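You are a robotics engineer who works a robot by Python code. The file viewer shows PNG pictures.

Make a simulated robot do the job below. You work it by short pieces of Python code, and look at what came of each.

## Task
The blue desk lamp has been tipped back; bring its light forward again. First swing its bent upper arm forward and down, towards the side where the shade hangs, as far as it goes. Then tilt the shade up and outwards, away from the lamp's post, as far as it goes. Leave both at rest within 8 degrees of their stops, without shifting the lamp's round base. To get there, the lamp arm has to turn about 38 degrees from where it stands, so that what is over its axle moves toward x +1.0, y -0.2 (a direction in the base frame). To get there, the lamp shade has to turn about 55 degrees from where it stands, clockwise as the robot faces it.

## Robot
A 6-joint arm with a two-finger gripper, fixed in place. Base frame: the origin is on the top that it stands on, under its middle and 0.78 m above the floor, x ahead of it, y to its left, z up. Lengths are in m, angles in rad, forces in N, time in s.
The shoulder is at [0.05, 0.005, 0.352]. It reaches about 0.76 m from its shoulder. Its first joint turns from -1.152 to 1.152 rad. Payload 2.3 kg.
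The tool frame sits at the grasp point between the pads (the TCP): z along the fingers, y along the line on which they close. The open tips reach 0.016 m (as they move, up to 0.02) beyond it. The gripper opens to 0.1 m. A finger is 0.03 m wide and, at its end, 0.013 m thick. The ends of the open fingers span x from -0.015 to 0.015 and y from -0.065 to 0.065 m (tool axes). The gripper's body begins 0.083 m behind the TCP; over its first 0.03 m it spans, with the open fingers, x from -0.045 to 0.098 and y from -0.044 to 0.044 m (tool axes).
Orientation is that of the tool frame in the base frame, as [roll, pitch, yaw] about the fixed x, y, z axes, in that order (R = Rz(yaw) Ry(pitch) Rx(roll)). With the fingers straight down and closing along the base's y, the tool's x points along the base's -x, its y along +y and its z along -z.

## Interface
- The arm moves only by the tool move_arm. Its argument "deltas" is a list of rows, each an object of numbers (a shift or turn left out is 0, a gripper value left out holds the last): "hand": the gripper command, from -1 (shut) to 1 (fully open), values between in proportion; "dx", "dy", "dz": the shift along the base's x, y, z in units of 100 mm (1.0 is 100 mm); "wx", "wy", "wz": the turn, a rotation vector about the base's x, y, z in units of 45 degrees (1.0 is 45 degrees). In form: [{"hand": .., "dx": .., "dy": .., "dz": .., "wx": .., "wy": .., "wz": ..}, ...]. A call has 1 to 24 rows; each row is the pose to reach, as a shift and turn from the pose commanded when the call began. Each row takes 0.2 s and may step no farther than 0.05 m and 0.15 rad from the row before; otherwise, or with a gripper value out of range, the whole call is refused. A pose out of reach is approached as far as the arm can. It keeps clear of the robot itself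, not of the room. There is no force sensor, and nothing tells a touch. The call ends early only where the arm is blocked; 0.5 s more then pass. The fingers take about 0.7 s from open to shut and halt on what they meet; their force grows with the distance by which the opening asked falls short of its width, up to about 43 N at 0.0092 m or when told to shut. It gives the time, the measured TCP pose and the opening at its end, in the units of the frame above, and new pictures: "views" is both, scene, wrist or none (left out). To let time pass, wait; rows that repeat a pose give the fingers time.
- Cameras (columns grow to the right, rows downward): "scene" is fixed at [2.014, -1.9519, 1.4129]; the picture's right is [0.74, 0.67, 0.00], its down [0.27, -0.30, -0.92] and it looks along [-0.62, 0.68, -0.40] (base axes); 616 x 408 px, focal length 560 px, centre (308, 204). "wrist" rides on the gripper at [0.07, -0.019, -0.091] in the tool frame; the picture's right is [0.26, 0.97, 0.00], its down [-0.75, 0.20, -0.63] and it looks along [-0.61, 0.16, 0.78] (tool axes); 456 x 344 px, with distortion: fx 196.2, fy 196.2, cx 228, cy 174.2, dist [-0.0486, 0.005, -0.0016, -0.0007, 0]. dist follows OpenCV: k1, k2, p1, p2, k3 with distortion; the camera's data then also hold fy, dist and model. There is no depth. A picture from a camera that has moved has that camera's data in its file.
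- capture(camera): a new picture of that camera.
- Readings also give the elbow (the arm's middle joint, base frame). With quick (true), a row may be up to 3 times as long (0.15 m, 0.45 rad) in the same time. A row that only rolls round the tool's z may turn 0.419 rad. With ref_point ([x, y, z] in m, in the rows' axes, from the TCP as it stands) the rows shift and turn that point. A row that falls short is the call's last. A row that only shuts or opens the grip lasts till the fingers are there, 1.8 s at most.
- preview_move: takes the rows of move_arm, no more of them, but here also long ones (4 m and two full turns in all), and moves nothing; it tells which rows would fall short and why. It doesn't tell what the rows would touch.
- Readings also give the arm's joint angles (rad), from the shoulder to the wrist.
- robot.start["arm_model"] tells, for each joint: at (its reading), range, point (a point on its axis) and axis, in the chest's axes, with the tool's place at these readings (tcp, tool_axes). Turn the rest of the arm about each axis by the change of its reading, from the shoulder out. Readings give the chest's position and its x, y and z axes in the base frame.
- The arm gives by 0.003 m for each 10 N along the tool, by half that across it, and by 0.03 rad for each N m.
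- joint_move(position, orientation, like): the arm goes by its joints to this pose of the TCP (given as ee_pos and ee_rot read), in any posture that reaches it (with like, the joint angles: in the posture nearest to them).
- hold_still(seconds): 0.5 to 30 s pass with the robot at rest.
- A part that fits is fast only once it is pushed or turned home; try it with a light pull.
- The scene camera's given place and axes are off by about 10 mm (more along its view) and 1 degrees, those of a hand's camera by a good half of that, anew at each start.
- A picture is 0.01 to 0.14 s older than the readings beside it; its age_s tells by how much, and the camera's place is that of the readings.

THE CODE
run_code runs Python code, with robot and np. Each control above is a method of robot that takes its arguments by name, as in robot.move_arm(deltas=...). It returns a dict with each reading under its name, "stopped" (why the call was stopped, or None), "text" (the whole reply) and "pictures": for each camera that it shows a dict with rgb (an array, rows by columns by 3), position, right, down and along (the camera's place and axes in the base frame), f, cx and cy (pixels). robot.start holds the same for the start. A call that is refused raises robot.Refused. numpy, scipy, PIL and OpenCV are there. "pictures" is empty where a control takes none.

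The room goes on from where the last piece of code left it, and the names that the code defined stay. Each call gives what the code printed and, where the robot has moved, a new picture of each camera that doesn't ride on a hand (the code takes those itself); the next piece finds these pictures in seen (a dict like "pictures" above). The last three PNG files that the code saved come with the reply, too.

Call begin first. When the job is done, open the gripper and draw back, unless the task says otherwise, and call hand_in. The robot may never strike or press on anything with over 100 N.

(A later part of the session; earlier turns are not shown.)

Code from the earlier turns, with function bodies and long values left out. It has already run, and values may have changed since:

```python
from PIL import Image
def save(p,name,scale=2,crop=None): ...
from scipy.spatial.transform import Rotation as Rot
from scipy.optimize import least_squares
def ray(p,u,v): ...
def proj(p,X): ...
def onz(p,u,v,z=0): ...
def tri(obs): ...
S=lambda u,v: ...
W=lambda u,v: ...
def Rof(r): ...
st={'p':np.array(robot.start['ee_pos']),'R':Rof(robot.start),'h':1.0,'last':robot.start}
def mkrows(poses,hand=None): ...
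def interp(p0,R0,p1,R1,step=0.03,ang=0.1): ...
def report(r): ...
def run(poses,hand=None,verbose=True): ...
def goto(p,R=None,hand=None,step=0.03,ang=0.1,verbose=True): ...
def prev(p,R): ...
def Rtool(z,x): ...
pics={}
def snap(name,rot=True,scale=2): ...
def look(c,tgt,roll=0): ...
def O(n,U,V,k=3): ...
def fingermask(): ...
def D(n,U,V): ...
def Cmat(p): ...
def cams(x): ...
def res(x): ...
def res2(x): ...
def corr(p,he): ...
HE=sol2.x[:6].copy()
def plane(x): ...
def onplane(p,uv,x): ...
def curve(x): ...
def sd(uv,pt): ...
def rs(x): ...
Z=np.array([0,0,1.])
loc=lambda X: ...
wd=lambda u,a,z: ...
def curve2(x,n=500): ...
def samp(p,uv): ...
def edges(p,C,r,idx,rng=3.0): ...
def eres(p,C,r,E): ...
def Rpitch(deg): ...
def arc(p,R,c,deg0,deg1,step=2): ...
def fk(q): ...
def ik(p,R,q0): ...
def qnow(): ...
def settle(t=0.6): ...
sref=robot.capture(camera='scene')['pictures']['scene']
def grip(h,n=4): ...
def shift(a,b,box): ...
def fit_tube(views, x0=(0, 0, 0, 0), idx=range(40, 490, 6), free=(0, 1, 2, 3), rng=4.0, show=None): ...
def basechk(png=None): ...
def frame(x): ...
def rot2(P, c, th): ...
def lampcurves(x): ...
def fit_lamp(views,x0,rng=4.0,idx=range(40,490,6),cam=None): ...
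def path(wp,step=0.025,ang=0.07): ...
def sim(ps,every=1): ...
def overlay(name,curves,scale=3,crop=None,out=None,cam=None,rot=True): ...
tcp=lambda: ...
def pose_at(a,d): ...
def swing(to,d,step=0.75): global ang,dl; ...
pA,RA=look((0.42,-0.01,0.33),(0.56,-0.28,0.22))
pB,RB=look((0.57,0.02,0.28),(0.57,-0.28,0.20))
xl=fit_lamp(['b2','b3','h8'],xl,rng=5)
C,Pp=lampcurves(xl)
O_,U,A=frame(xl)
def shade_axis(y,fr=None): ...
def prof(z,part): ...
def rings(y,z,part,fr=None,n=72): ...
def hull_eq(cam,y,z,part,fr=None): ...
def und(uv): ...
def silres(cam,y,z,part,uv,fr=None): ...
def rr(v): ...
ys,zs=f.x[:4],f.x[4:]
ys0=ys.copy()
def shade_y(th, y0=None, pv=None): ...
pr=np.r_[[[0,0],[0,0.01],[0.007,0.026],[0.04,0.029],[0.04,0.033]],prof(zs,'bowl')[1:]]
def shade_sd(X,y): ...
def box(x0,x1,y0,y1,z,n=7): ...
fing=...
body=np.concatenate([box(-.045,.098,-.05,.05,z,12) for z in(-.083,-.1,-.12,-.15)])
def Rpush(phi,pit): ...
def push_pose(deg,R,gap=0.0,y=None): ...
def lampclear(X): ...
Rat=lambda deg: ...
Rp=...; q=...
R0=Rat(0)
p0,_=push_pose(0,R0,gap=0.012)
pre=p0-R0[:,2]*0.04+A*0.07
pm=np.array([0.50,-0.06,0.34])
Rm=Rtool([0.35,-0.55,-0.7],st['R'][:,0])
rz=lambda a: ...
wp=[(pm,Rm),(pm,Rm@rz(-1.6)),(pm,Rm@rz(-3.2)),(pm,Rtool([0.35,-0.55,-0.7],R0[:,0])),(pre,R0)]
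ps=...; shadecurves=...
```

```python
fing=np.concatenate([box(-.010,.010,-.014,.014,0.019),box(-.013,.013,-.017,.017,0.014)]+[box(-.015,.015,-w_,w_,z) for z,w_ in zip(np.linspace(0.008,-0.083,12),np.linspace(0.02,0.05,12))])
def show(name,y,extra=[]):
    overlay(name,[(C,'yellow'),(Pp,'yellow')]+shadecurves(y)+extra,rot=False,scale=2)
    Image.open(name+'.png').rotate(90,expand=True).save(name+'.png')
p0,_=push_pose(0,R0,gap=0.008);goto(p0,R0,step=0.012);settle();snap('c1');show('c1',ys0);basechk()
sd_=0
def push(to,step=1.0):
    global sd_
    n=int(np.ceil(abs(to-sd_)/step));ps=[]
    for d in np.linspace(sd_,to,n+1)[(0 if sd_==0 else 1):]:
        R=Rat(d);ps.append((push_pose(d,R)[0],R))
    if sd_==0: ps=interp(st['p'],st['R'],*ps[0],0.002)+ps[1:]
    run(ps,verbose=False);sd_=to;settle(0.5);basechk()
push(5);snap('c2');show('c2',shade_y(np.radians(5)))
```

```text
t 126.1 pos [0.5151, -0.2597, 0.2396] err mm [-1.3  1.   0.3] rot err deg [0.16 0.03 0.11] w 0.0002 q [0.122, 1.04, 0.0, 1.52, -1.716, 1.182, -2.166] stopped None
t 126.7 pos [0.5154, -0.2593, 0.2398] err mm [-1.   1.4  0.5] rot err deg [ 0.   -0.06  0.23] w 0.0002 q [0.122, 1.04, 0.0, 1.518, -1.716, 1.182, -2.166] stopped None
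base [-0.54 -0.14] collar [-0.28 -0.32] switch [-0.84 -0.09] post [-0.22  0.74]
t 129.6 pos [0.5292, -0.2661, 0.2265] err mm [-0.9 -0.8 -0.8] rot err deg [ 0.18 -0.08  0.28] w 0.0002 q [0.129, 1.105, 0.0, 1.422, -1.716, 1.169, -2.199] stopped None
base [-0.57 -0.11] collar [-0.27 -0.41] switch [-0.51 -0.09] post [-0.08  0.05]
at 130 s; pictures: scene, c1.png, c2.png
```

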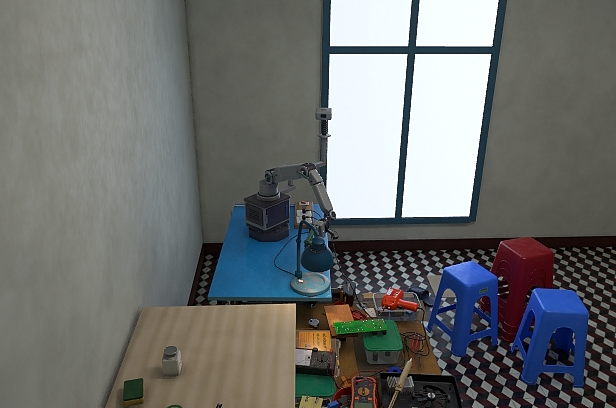

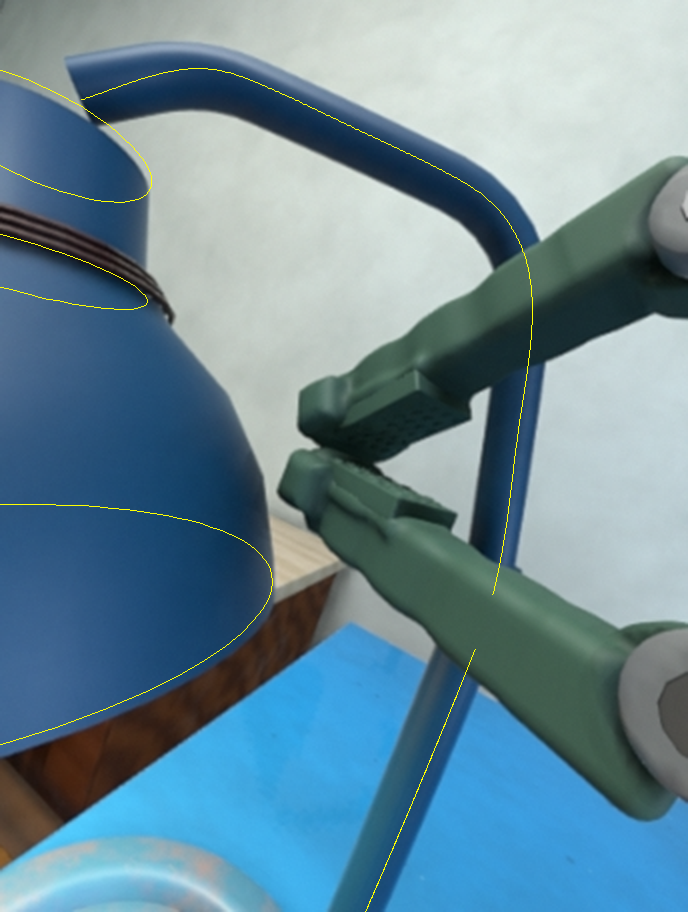

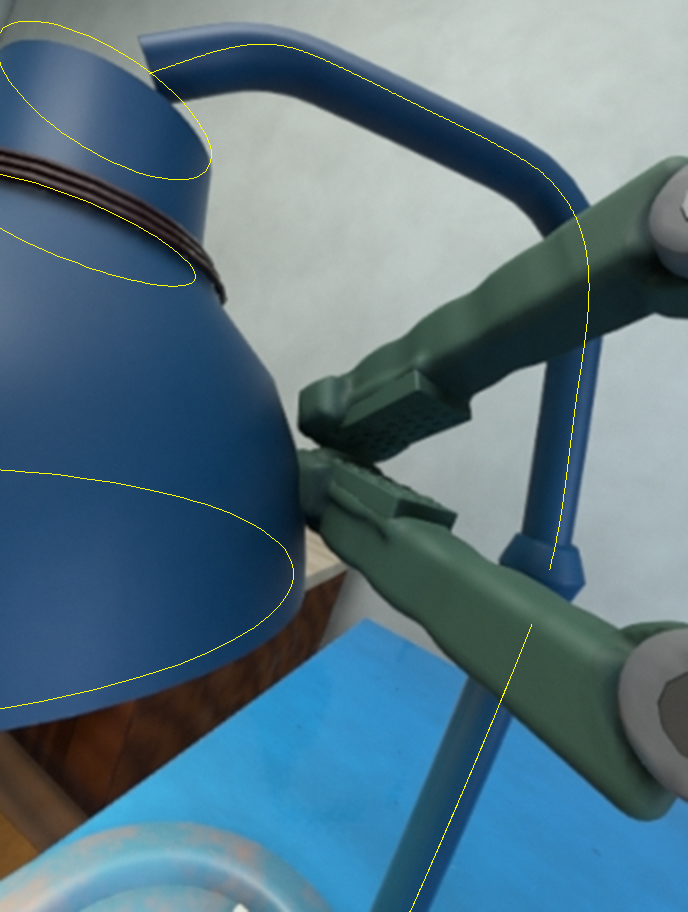

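```python
push(14);snap('c3');show('c3',shade_y(np.radians(12)))
push(25);snap('c4');show('c4',shade_y(np.radians(23)));basechk('s.png');
```

```text
t 132.2 pos [0.5426, -0.2704, 0.2098] err mm [-0.8 -0.6 -0.8] rot err deg [0.1  0.02 0.02] w 0.0002 q [0.136, 1.178, 0.0, 1.323, -1.717, 1.157, -2.225] stopped None
base [-0.37  0.01] collar [-0.22 -0.08] switch [-0.19 -0.03] post [-0.21 -0.04]
t 135.2 pos [0.5623, -0.2759, 0.1936] err mm [-0.7  0.6 -0.1] rot err deg [0.05 0.01 0.17] w 0.0002 q [0.147, 1.269, 0.0, 1.176, -1.716, 1.133, -2.283] stopped None
base [-0.52  0.03] collar [-0.21 -0.24] switch [ 0.03 -0.  ] post [-0.13  0.04]
base [-0.59  0.02] collar [-0.11 -0.08] switch [-0.63 -0.06] post [-0.11  0.  ]
at 135 s; pictures: scene, c3.png, c4.png, s.png
```

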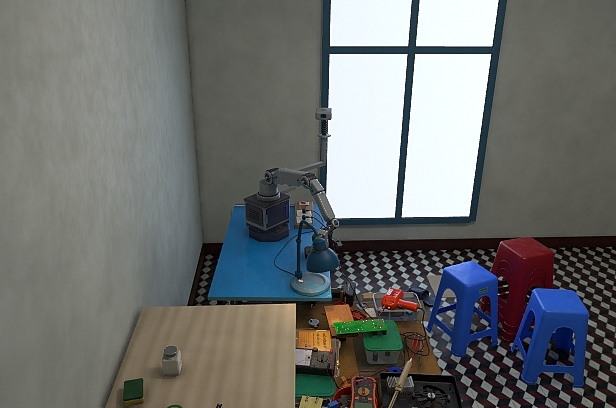

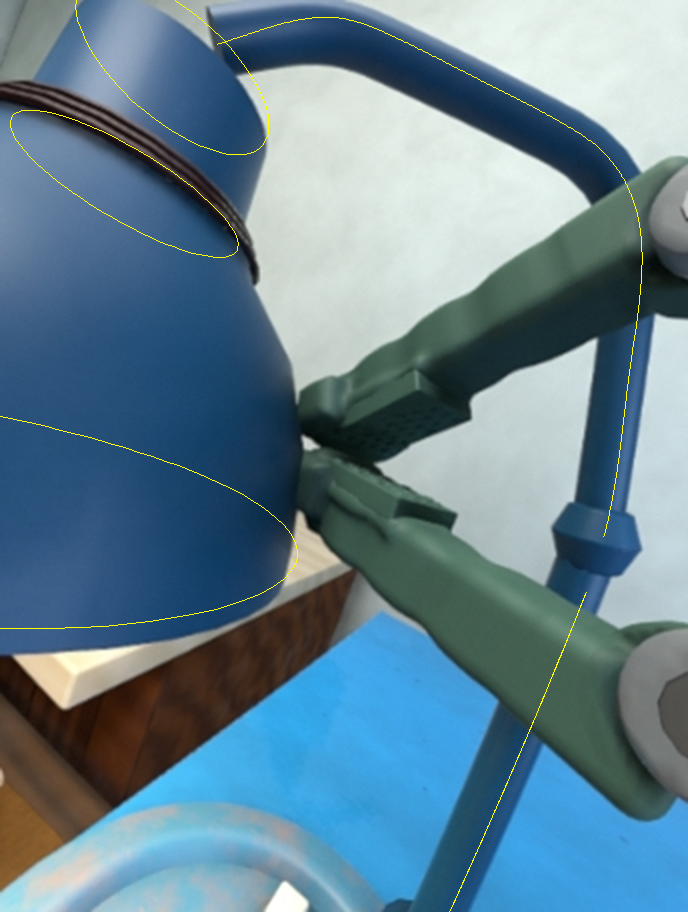

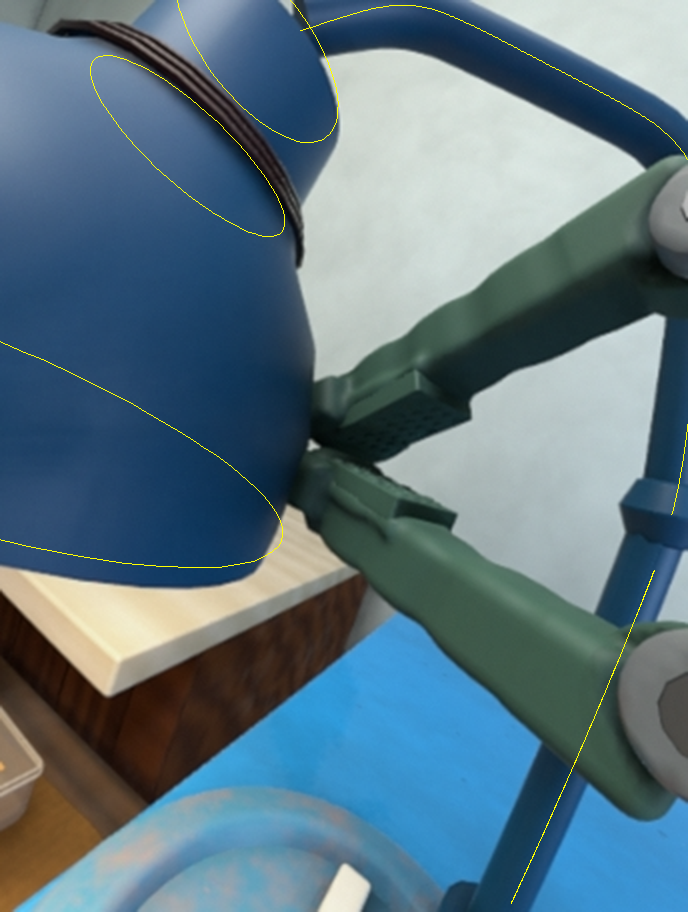

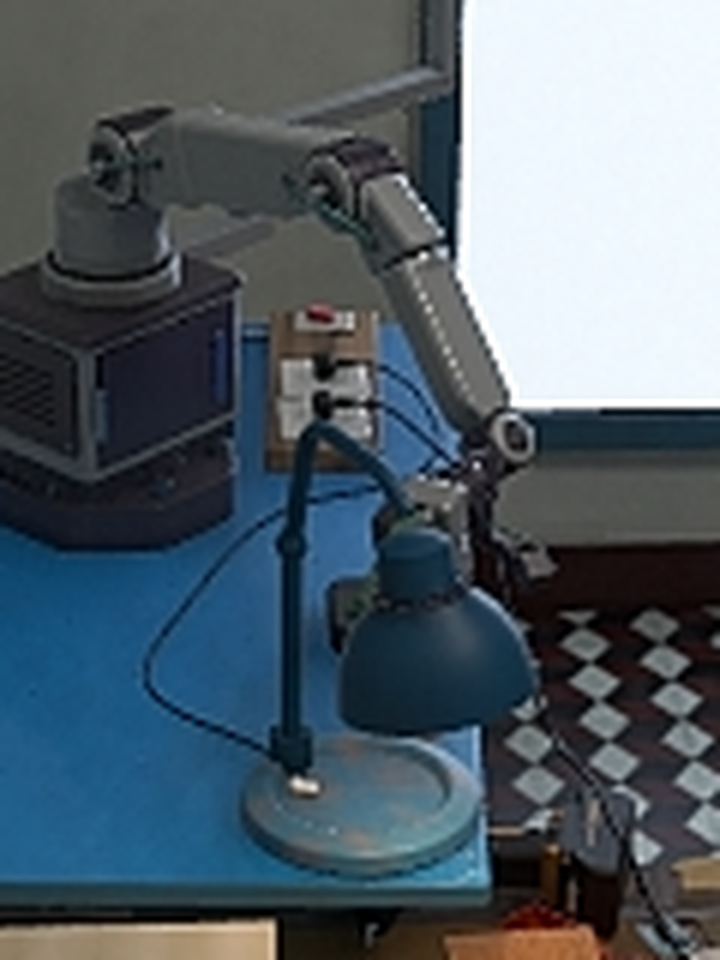

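```python
push(36);snap('c5');show('c5',shade_y(np.radians(34)))
push(46);snap('c6');show('c6',shade_y(np.radians(44)));basechk('s.png');
```

```text
t 138.3 pos [0.5799, -0.2822, 0.178] err mm [-0.6  1.6 -1. ] rot err deg [-0.08  0.03  0.1 ] w 0.0002 q [0.169, 1.323, 0.0, 1.122, -1.805, 1.066, -2.267] stopped None
base [-0.18  0.08] collar [-0.12 -0.23] switch [-0.61 -0.05] post [-0.13  0.19]
t 141.0 pos [0.5984, -0.2895, 0.1674] err mm [-1.2  2.  -1.3] rot err deg [ 0.12 -0.01 -0.05] w 0.0002 q [0.192, 1.375, 0.0, 1.04, -1.866, 0.997, -2.283] stopped None
base [-0.33  0.14] collar [-0.03  0.01] switch [-0.67 -0.12] post [-0.14  0.26]
base [-0.28  0.13] collar [-0.01 -0.02] switch [-0.7  -0.15] post [-0.14  0.12]
at 141 s; pictures: scene, c5.png, c6.png, s.png
```

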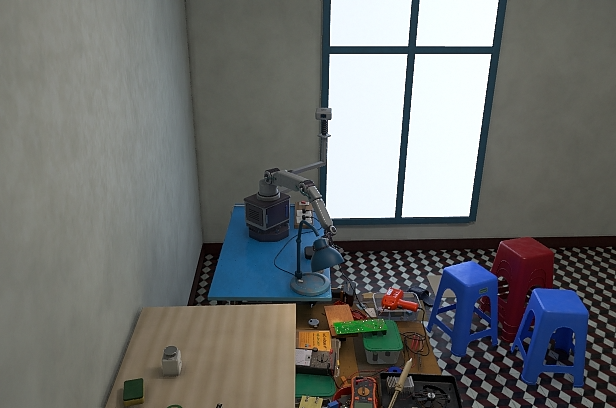

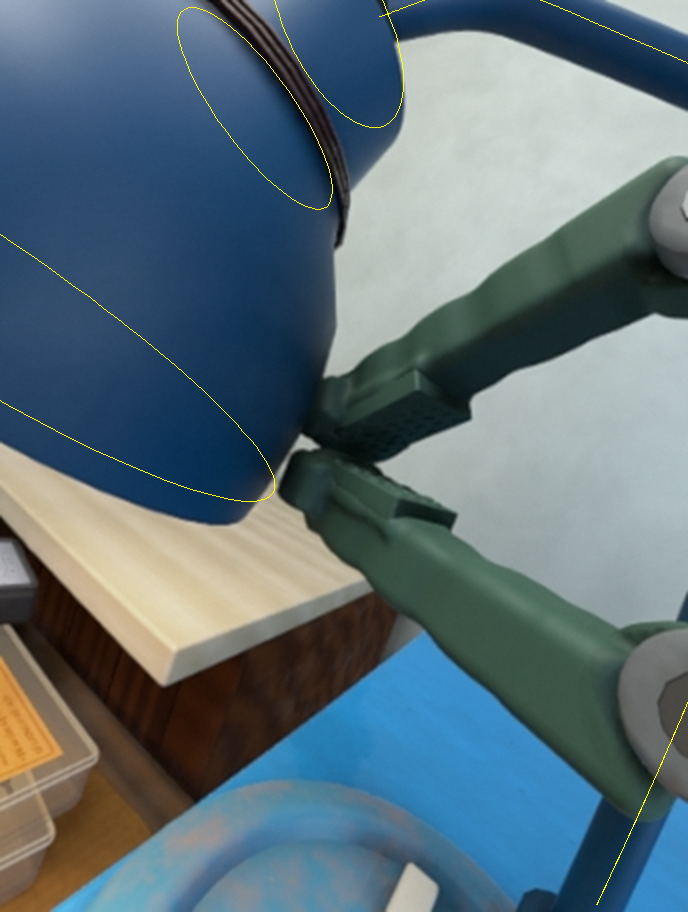

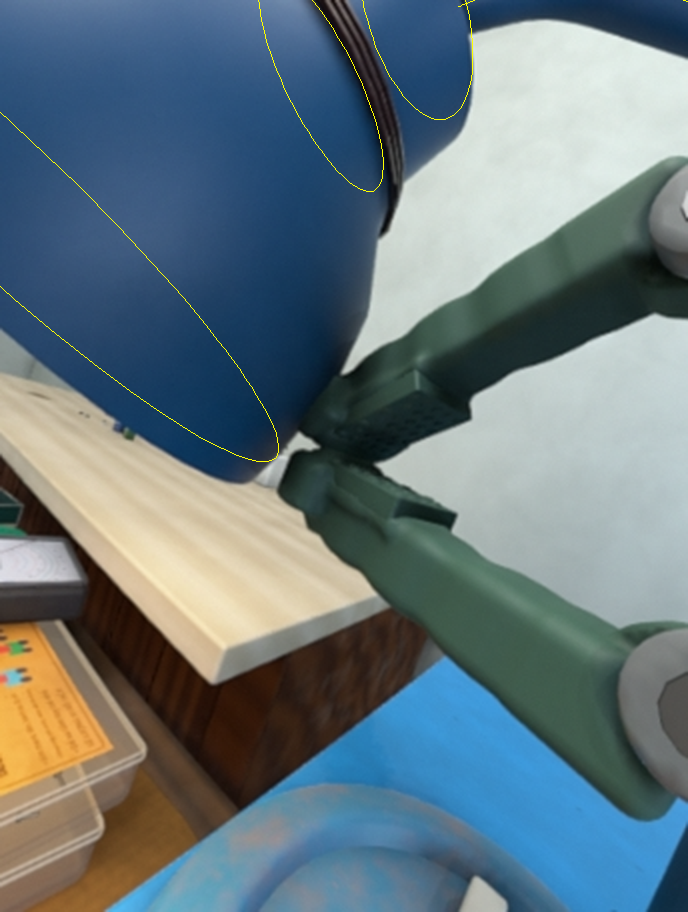

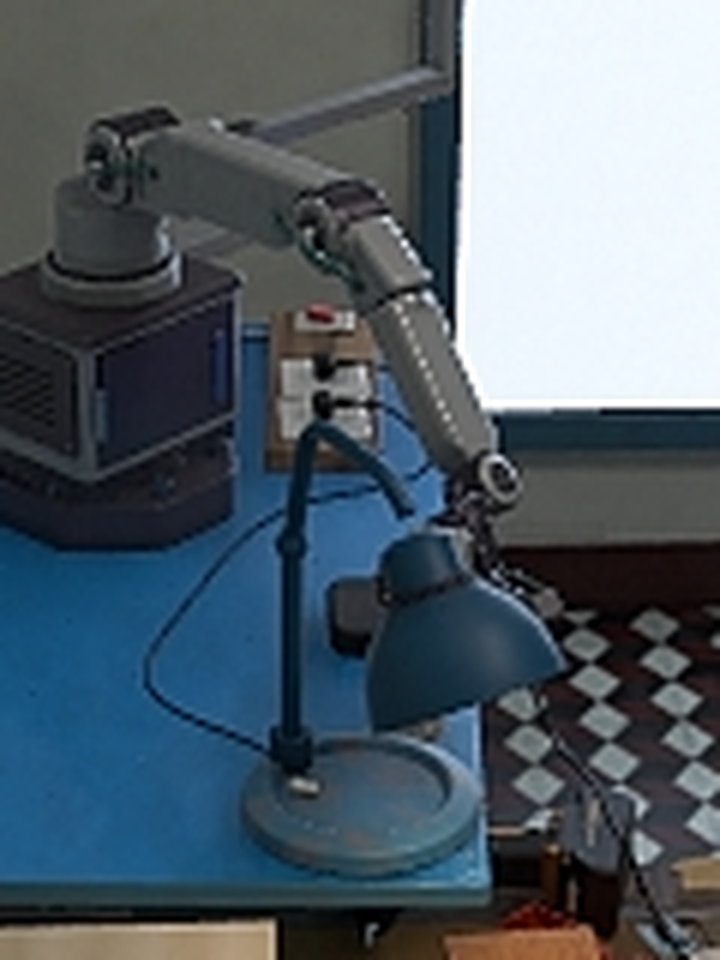

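```python
def outline(cam,y,part,step=4,fr=None):
    eq,v=hull_eq(cam,y,zs,part,fr);v=np.r_[v,v[:1]];t=np.r_[0,np.cumsum(np.linalg.norm(np.diff(v,axis=0),axis=1))]
    g=np.arange(0,t[-1],step/196.2);P=np.c_[np.interp(g,t,v[:,0]),np.interp(g,t,v[:,1])]
    N=eq[np.argmax(P@eq[:,:2].T+eq[:,2],1),:2]
    oe,_=hull_eq(cam,y,zs,'cap' if part=='bowl' else 'bowl',fr);k=((P@oe[:,:2].T+oe[:,2]).max(1)>5/196.2)&(np.linalg.norm(P,axis=1)<1.6)
    f=lambda P:proj(cam,cam['position']+np.c_[P,np.ones(len(P))]@Cmat(cam).T)
    a=f(P[k]);b=f(P[k]+N[k]*0.002);d=(b-a)/np.linalg.norm(b-a,axis=1)[:,None]
    return a,d
def sedges(cam,y,part,rng,fr=None):
    a,d=outline(cam,y,part,fr=fr);out=[];ss=np.arange(-rng-2,rng+2.01,0.25)
    P=a[:,None]+ss[None,:,None]*d[:,None];col=samp(cam,P)
    ok=(P[...,0]>1)&(P[...,0]<455)&(P[...,1]>1)&(P[...,1]<343)
    for i in range(len(a)):
        g=np.gradient(col[i,:,0],0.25)*ok[i];k=8+np.argmax(g[8:-8]);ins=col[i,k-8]
        if g[k]>25 and ok[i,k-8] and ok[i,k+8] and ins[2]>ins[1]+12 and ins[2]>1.5*ins[0] and ins[2]<170: out.append(P[i,k])
    return np.array(out).reshape(-1,2)
def fit_shade(views,y0,free=(0,2,3),rngs=(16,10,5,3),fr=None,png=None):
    y=np.array(y0,float);free=list(free);cam={n:corr(pics[n],HE) for n in views}
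    for rg in rngs:
        E={(n,p):sedges(cam[n],y,p,rg,fr) for n in views for p in('bowl','cap')}
        def rr(v):
            yy=y.copy();yy[free]=v
            return np.concatenate([silres(cam[n],yy,zs,p,e,fr) for (n,p),e in E.items() if len(e)])
        f=least_squares(rr,y[free],loss='soft_l1',f_scale=0.5,x_scale=0.01);y[free]=f.x
    print(views,'top',np.round(y[:3],4),'tilt',round(np.degrees(y[3]),1),'n',len(f.fun),'med',round(np.median(np.abs(f.fun)),2))
    return y
fits={}
for n,a in [('b2',0),('b3',0),('c0',0),('c1',0),('c2',3),('c3',13),('c4',25),('c5',37),('c6',47)]:
    fits[n]=fit_shade([n],shade_y(np.radians(a)))
show('c6',fits['c6'])
```

```text
['b2'] top [0.1701 0.0036 0.2941] tilt -13.2 n 64 med 0.26
['b3'] top [0.1692 0.0036 0.2949] tilt -11.2 n 54 med 0.43
['c0'] top [0.1718 0.0036 0.2935] tilt -13.3 n 82 med 0.29
['c1'] top [0.1711 0.0036 0.2927] tilt -13.7 n 37 med 0.36
['c2'] top [0.1698 0.0036 0.2912] tilt -9.5 n 44 med 0.29
['c3'] top [0.1705 0.0036 0.2913] tilt 0.2 n 82 med 0.52
['c4'] top [0.1699 0.0036 0.2924] tilt 12.6 n 58 med 0.74
['c5'] top [0.1702 0.0036 0.2906] tilt 22.8 n 50 med 0.49
['c6'] top [0.1715 0.0036 0.291 ] tilt 31.8 n 51 med 0.78
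at 141 s; pictures: c6.png
```

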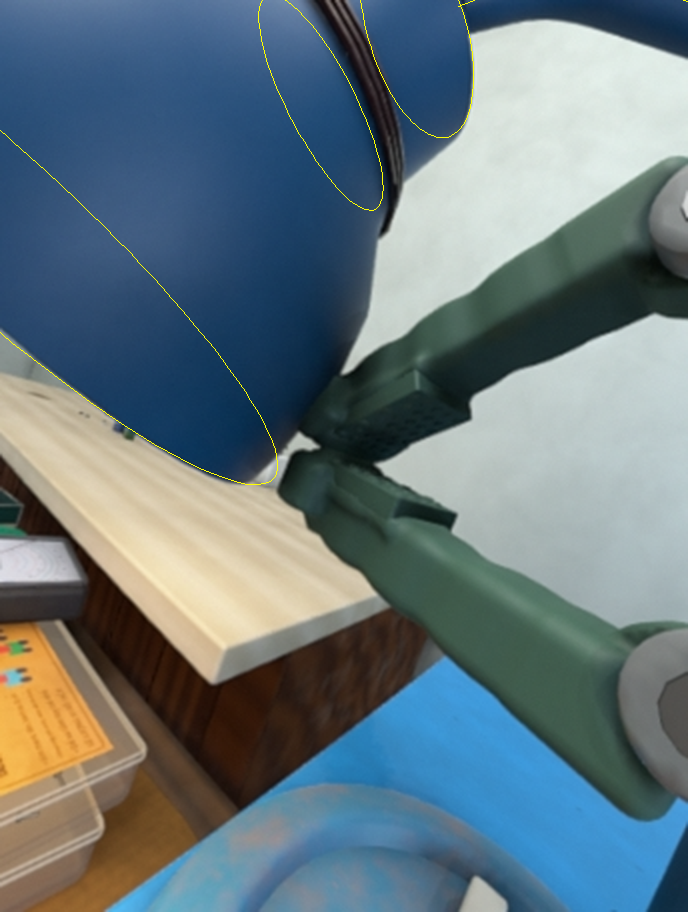

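```python
sr2=robot.capture(camera='scene')['pictures']['scene']
def watch():
    s=robot.capture(camera='scene')['pictures']['scene']
    print('   since 45deg: base',shift(sr2,s,(289,276,326,297)),'post',shift(sr2,s,(294,236,303,268)),'tube',shift(sr2,s,(298,219,318,233)))
yc=fits['c6'].copy()
for a in (50,53,55):
    push(a,0.75);snap('c7');yc=fit_shade(['c7'],yc+[0,0,0,0.04]);watch()
show('c7',yc)
```

```text
t 143.5 pos [0.6072, -0.2941, 0.1653] err mm [-1.2  0.8 -0.4] rot err deg [ 0.09 -0.08 -0.  ] w 0.0002 q [0.204, 1.396, 0.0, 1.0, -1.897, 0.962, -2.292] stopped None
base [-0.31  0.24] collar [-0.03 -0.09] switch [-0.58 -0.17] post [-0.12  1.  ]
['c7'] top [0.171  0.0036 0.2913] tilt 36.3 n 55 med 0.58
   since 45deg: base [0.01 0.01] post [0.   0.01] tube [0.   0.01]
t 145.0 pos [0.615, -0.2974, 0.1624] err mm [-0.2  0.2 -1.5] rot err deg [ 0.02 -0.06  0.01] w 0.0002 q [0.211, 1.419, 0.0, 0.955, -1.904, 0.937, -2.313] stopped None
base [-0.17  0.17] collar [-0.04 -0.02] switch [-0.68 -0.18] post [-0.13  0.05]
['c7'] top [0.1717 0.0036 0.2919] tilt 39.2 n 54 med 0.83
   since 45deg: base [ 0.02 -0.01] post [0.01 0.01] tube [-0.01  0.01]
t 146.6 pos [0.6195, -0.2986, 0.161] err mm [-0.4  0.9 -2. ] rot err deg [0.09 0.05 0.01] w 0.0002 q [0.215, 1.431, 0.0, 0.929, -1.911, 0.918, -2.327] stopped None
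base [-0.12  0.3 ] collar [0.06 0.05] switch [-0.26 -0.03] post [-0.04  0.07]
['c7'] top [0.1729 0.0036 0.2917] tilt 42.1 n 55 med 0.55
   since 45deg: base [0.17 0.2 ] post [0.12 0.15] tube [0.01 0.02]
at 147 s; pictures: scene, c7.png
```

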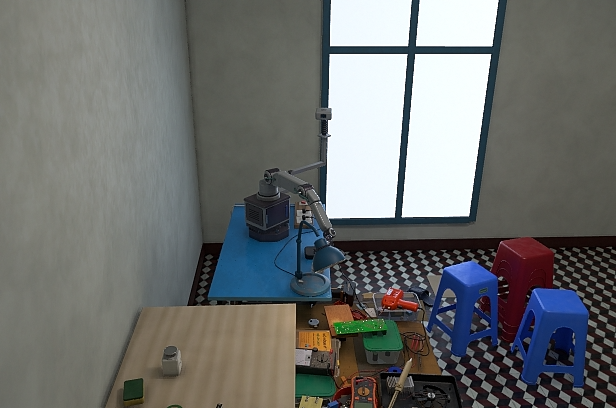

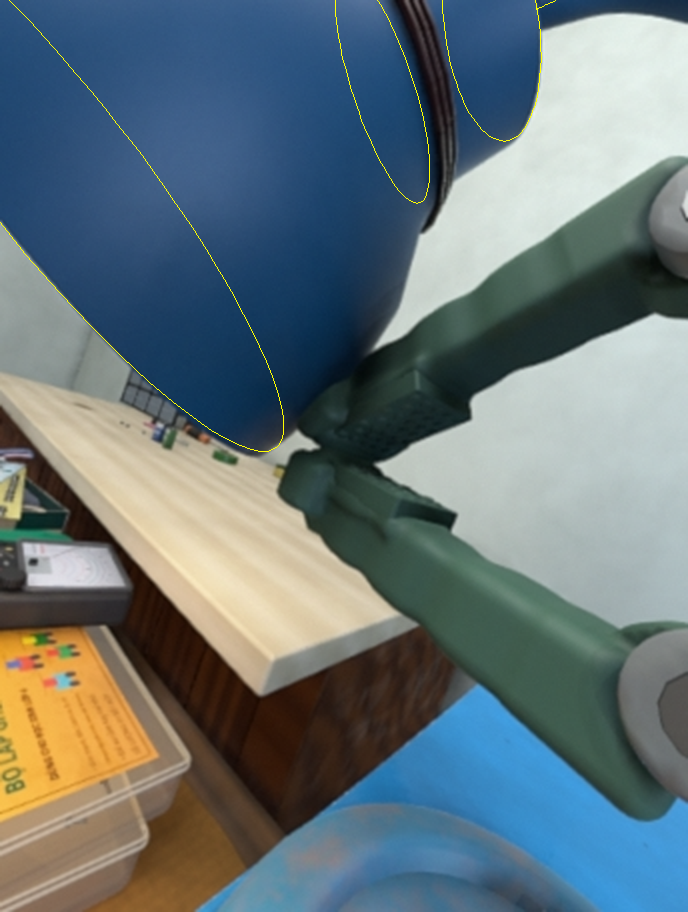

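```python
p1=st['p']-U*0.015-Z*0.008
goto(p1,step=0.004);snap('c8');yc=fit_shade(['c8'],yc);watch()
p2=p1-st['R'][:,2]*0.04+A*0.06;R2=Rpush(55,18)
p3=p2+A*0.07+Z*0.05-U*0.01;R3=Rpush(55,20)
ps=path([(p2,R2),(p3,R3)],0.015,0.05)
print(robot.preview_move(deltas=mkrows(ps))['text'],min(lampclear(p+np.r_[fing,body]@R.T) for p,R in ps),min(shade_sd(p+np.r_[fing,body]@R.T,yc)[0].min() for p,R in ps))
run(ps);settle(3);snap('c9');yc=fit_shade(['c9'],yc);watch();show('c9',yc);basechk('s.png');
```

```text
t 147.8 pos [0.6053, -0.2948, 0.1548] err mm [-0.4  0.  -0.2] rot err deg [ 0.04 -0.11  0.12] w 0.0002 q [0.215, 1.401, 0.0, 1.045, -1.976, 0.951, -2.22] stopped None
['c8'] top [0.1724 0.0036 0.2914] tilt 42.9 n 57 med 0.45
   since 45deg: base [0.08 0.14] post [0.14 0.05] tube [0.04 0.04]
every row is in reach 0.05984696406543412 0.016408893573779313
t 150.9 pos [0.6173, -0.1335, 0.2149] err mm [-1.3  0.   0.2] rot err deg [-0.01  0.06  0.21] w 0.0002 q [-0.103, 1.323, 0.0, 0.829, -1.372, 1.222, -2.632] stopped None
t 153.9 pos [0.6172, -0.134, 0.2148] err mm [-1.4 -0.5  0.1] rot err deg [-0.01  0.06  0.21] w 0.0002 q [-0.103, 1.323, 0.0, 0.829, -1.374, 1.222, -2.63] stopped None
['c9'] top [0.1739 0.0036 0.2923] tilt 42.1 n 92 med 0.74
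   since 45deg: base [0.04 0.01] post [0.12 0.14] tube [0.05 0.05]
base [-0.3   0.05] collar [-0.03  0.  ] switch [-0.26 -0.06] post [-0.06 -0.03]
at 154 s; pictures: scene, c8.png, c9.png, s.png
```

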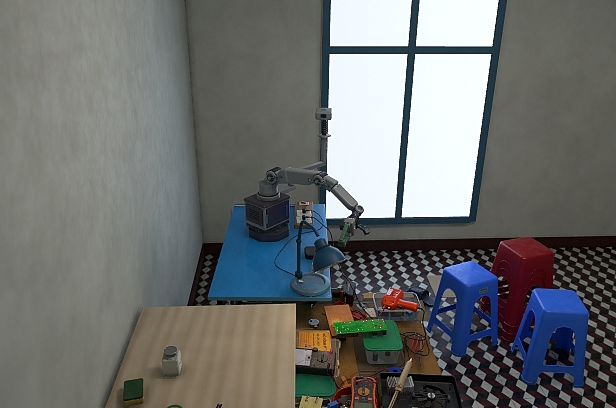

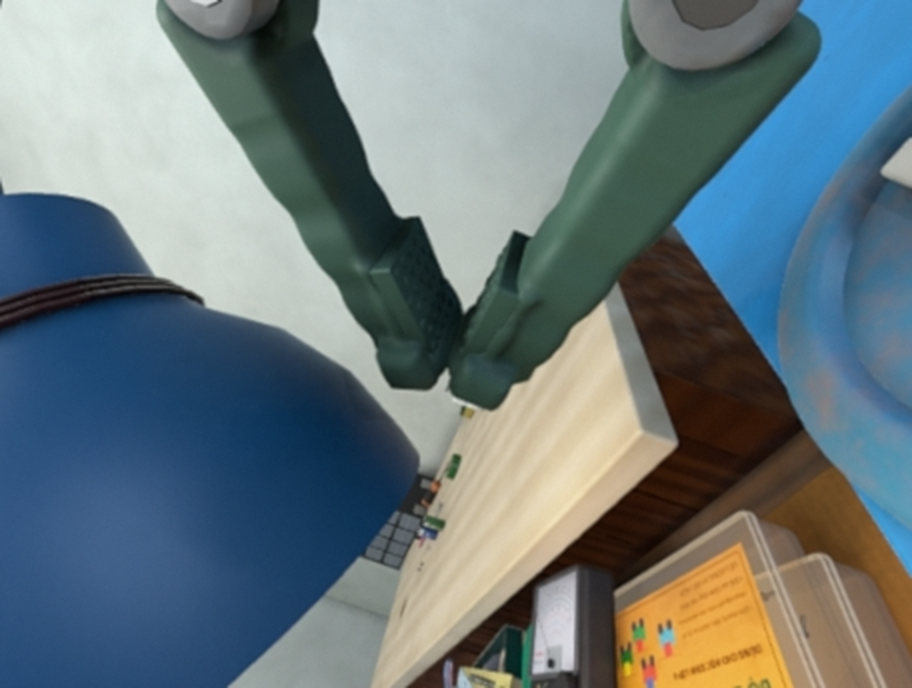

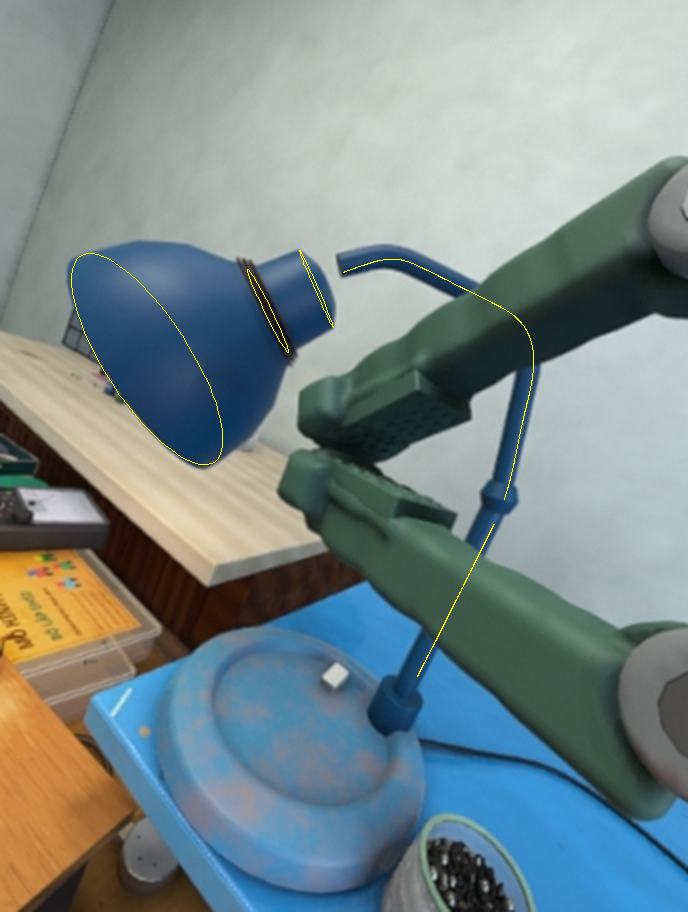

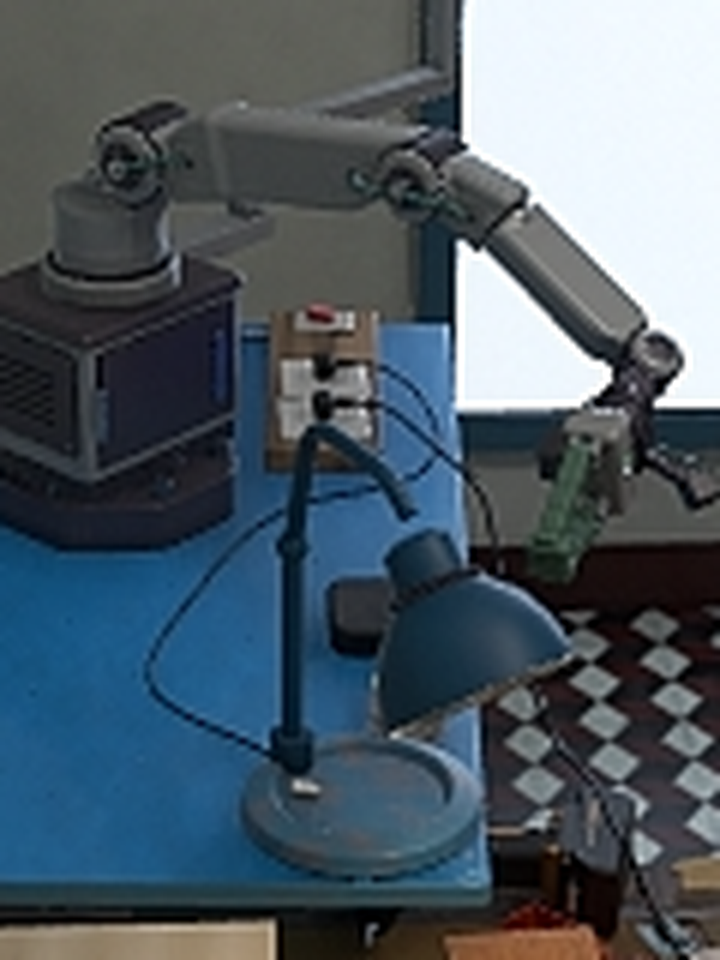

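```python
Rm2=Rtool([0.35,-0.55,-0.7],R0[:,0])
goto(pm,Rm2,step=0.02,ang=0.07,verbose=False)
for b in (Rm@rz(-3.2),Rm@rz(-1.6),Rm): goto(pm,b,hand=1.0,ang=0.12,verbose=False)
goto(pA,RA,step=0.02,ang=0.07,verbose=False);settle();snap('f3',scale=2)
goto(pB,RB,step=0.02,ang=0.07,verbose=False);settle();snap('f2',scale=2)
xf=fit_lamp(['f2','f3'],xl);fit_lamp(['b2','b3'],xl)
fit_shade(['f2','f3'],yc);fit_shade(['b2','b3'],ys0)
goto([0.40,-0.02,0.46],Rtool([0,0,-1],[-0.3,1,0]),step=0.025,ang=0.08,verbose=False);settle(3)
s=basechk();watch()
a=np.asarray(sref['rgb'])[195:305,275:355];b=np.asarray(s['rgb'])[195:305,275:355]
Image.fromarray(np.hstack([a,b]).astype(np.uint8)).resize((1280,880),Image.BICUBIC).save('cmp.png')
```

```text
t 168.7 pos [0.47, -0.1052, 0.2901] err mm [-0.8  1.5  0.2] rot err deg [ 0.03 -0.22  0.17] w 0.1001 q [0.021, 0.485, 0.0, 1.756, -0.724, 0.754, 1.834] stopped None
t 171.4 pos [0.5698, -0.0935, 0.25] err mm [-0.7 -1.2  0.5] rot err deg [ 0.18 -0.02  0.08] w 0.1001 q [-0.058, 1.115, 0.0, 0.717, -0.641, 1.389, 2.032] stopped None
['f2', 'f3'] du,da mm [-2.7  4.4] yaw -3.8 arm 38.77 n [(109, 35), (92, 36)] med 0.2
['b2', 'b3'] du,da mm [-4.4  2.4] yaw -3.3 arm 38.42 n [(111, 37), (105, 38)] med 0.2
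['f2', 'f3'] top [0.1725 0.0036 0.2902] tilt 42.3 n 70 med 0.53
['b2', 'b3'] top [0.1699 0.0036 0.2941] tilt -12.8 n 120 med 0.49
t 177.2 pos [0.401, -0.0196, 0.4608] err mm [1.  0.4 0.8] rot err deg [-0.08 -0.12 -0.13] w 0.1001 q [0.049, 0.291, 0.0, 1.204, -0.002, 1.644, 1.232] stopped None
base [-0.11  0.06] collar [-0.01 -0.01] switch [-0.52 -0.06] post [-0.08  0.02]
   since 45deg: base [0.04 0.03] post [0.13 0.1 ] tube [0.02 0.02]
at 177 s; pictures: scene, f3.png, f2.png, cmp.png
```

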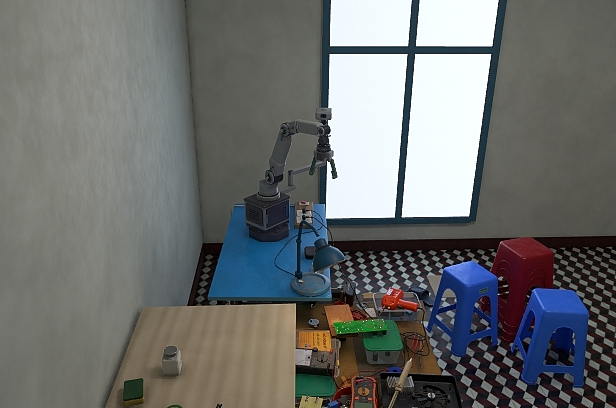

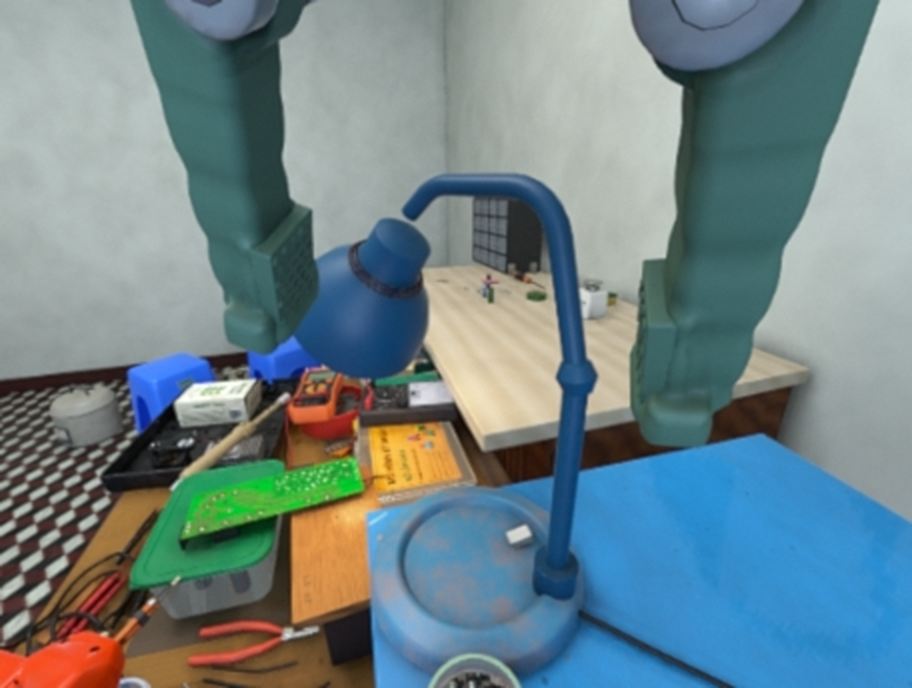

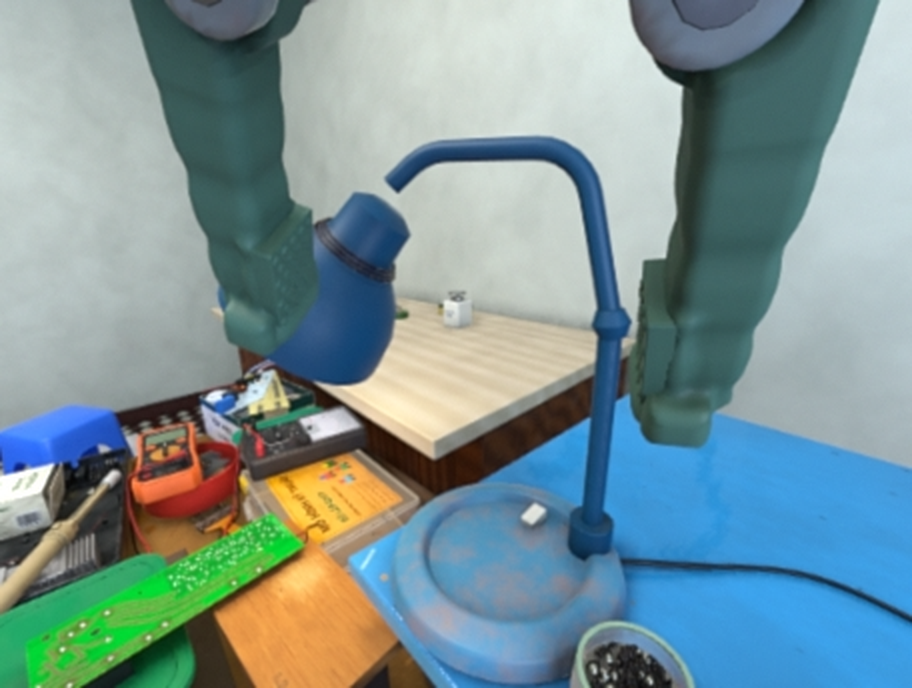

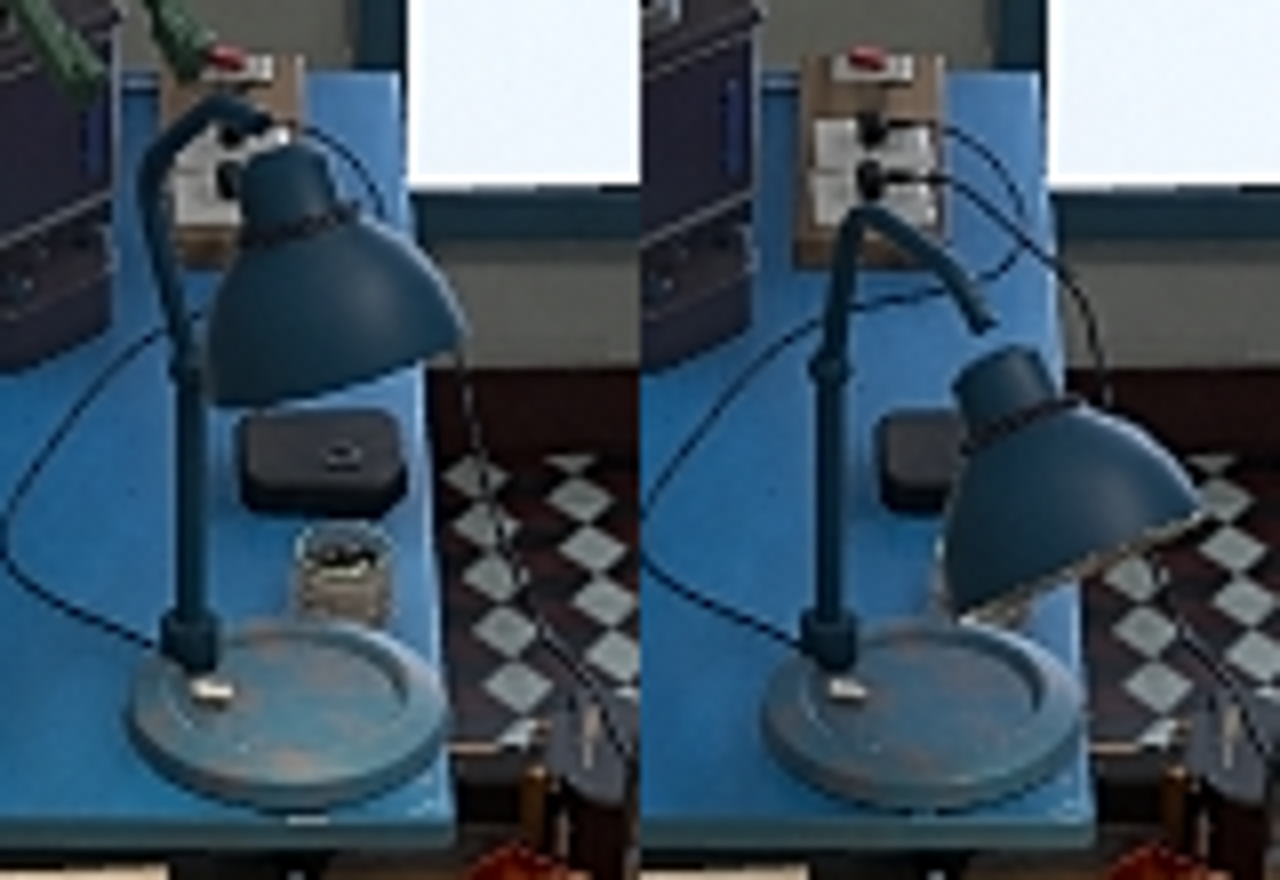

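Request:
hand_in()

```text
Handed in.
```

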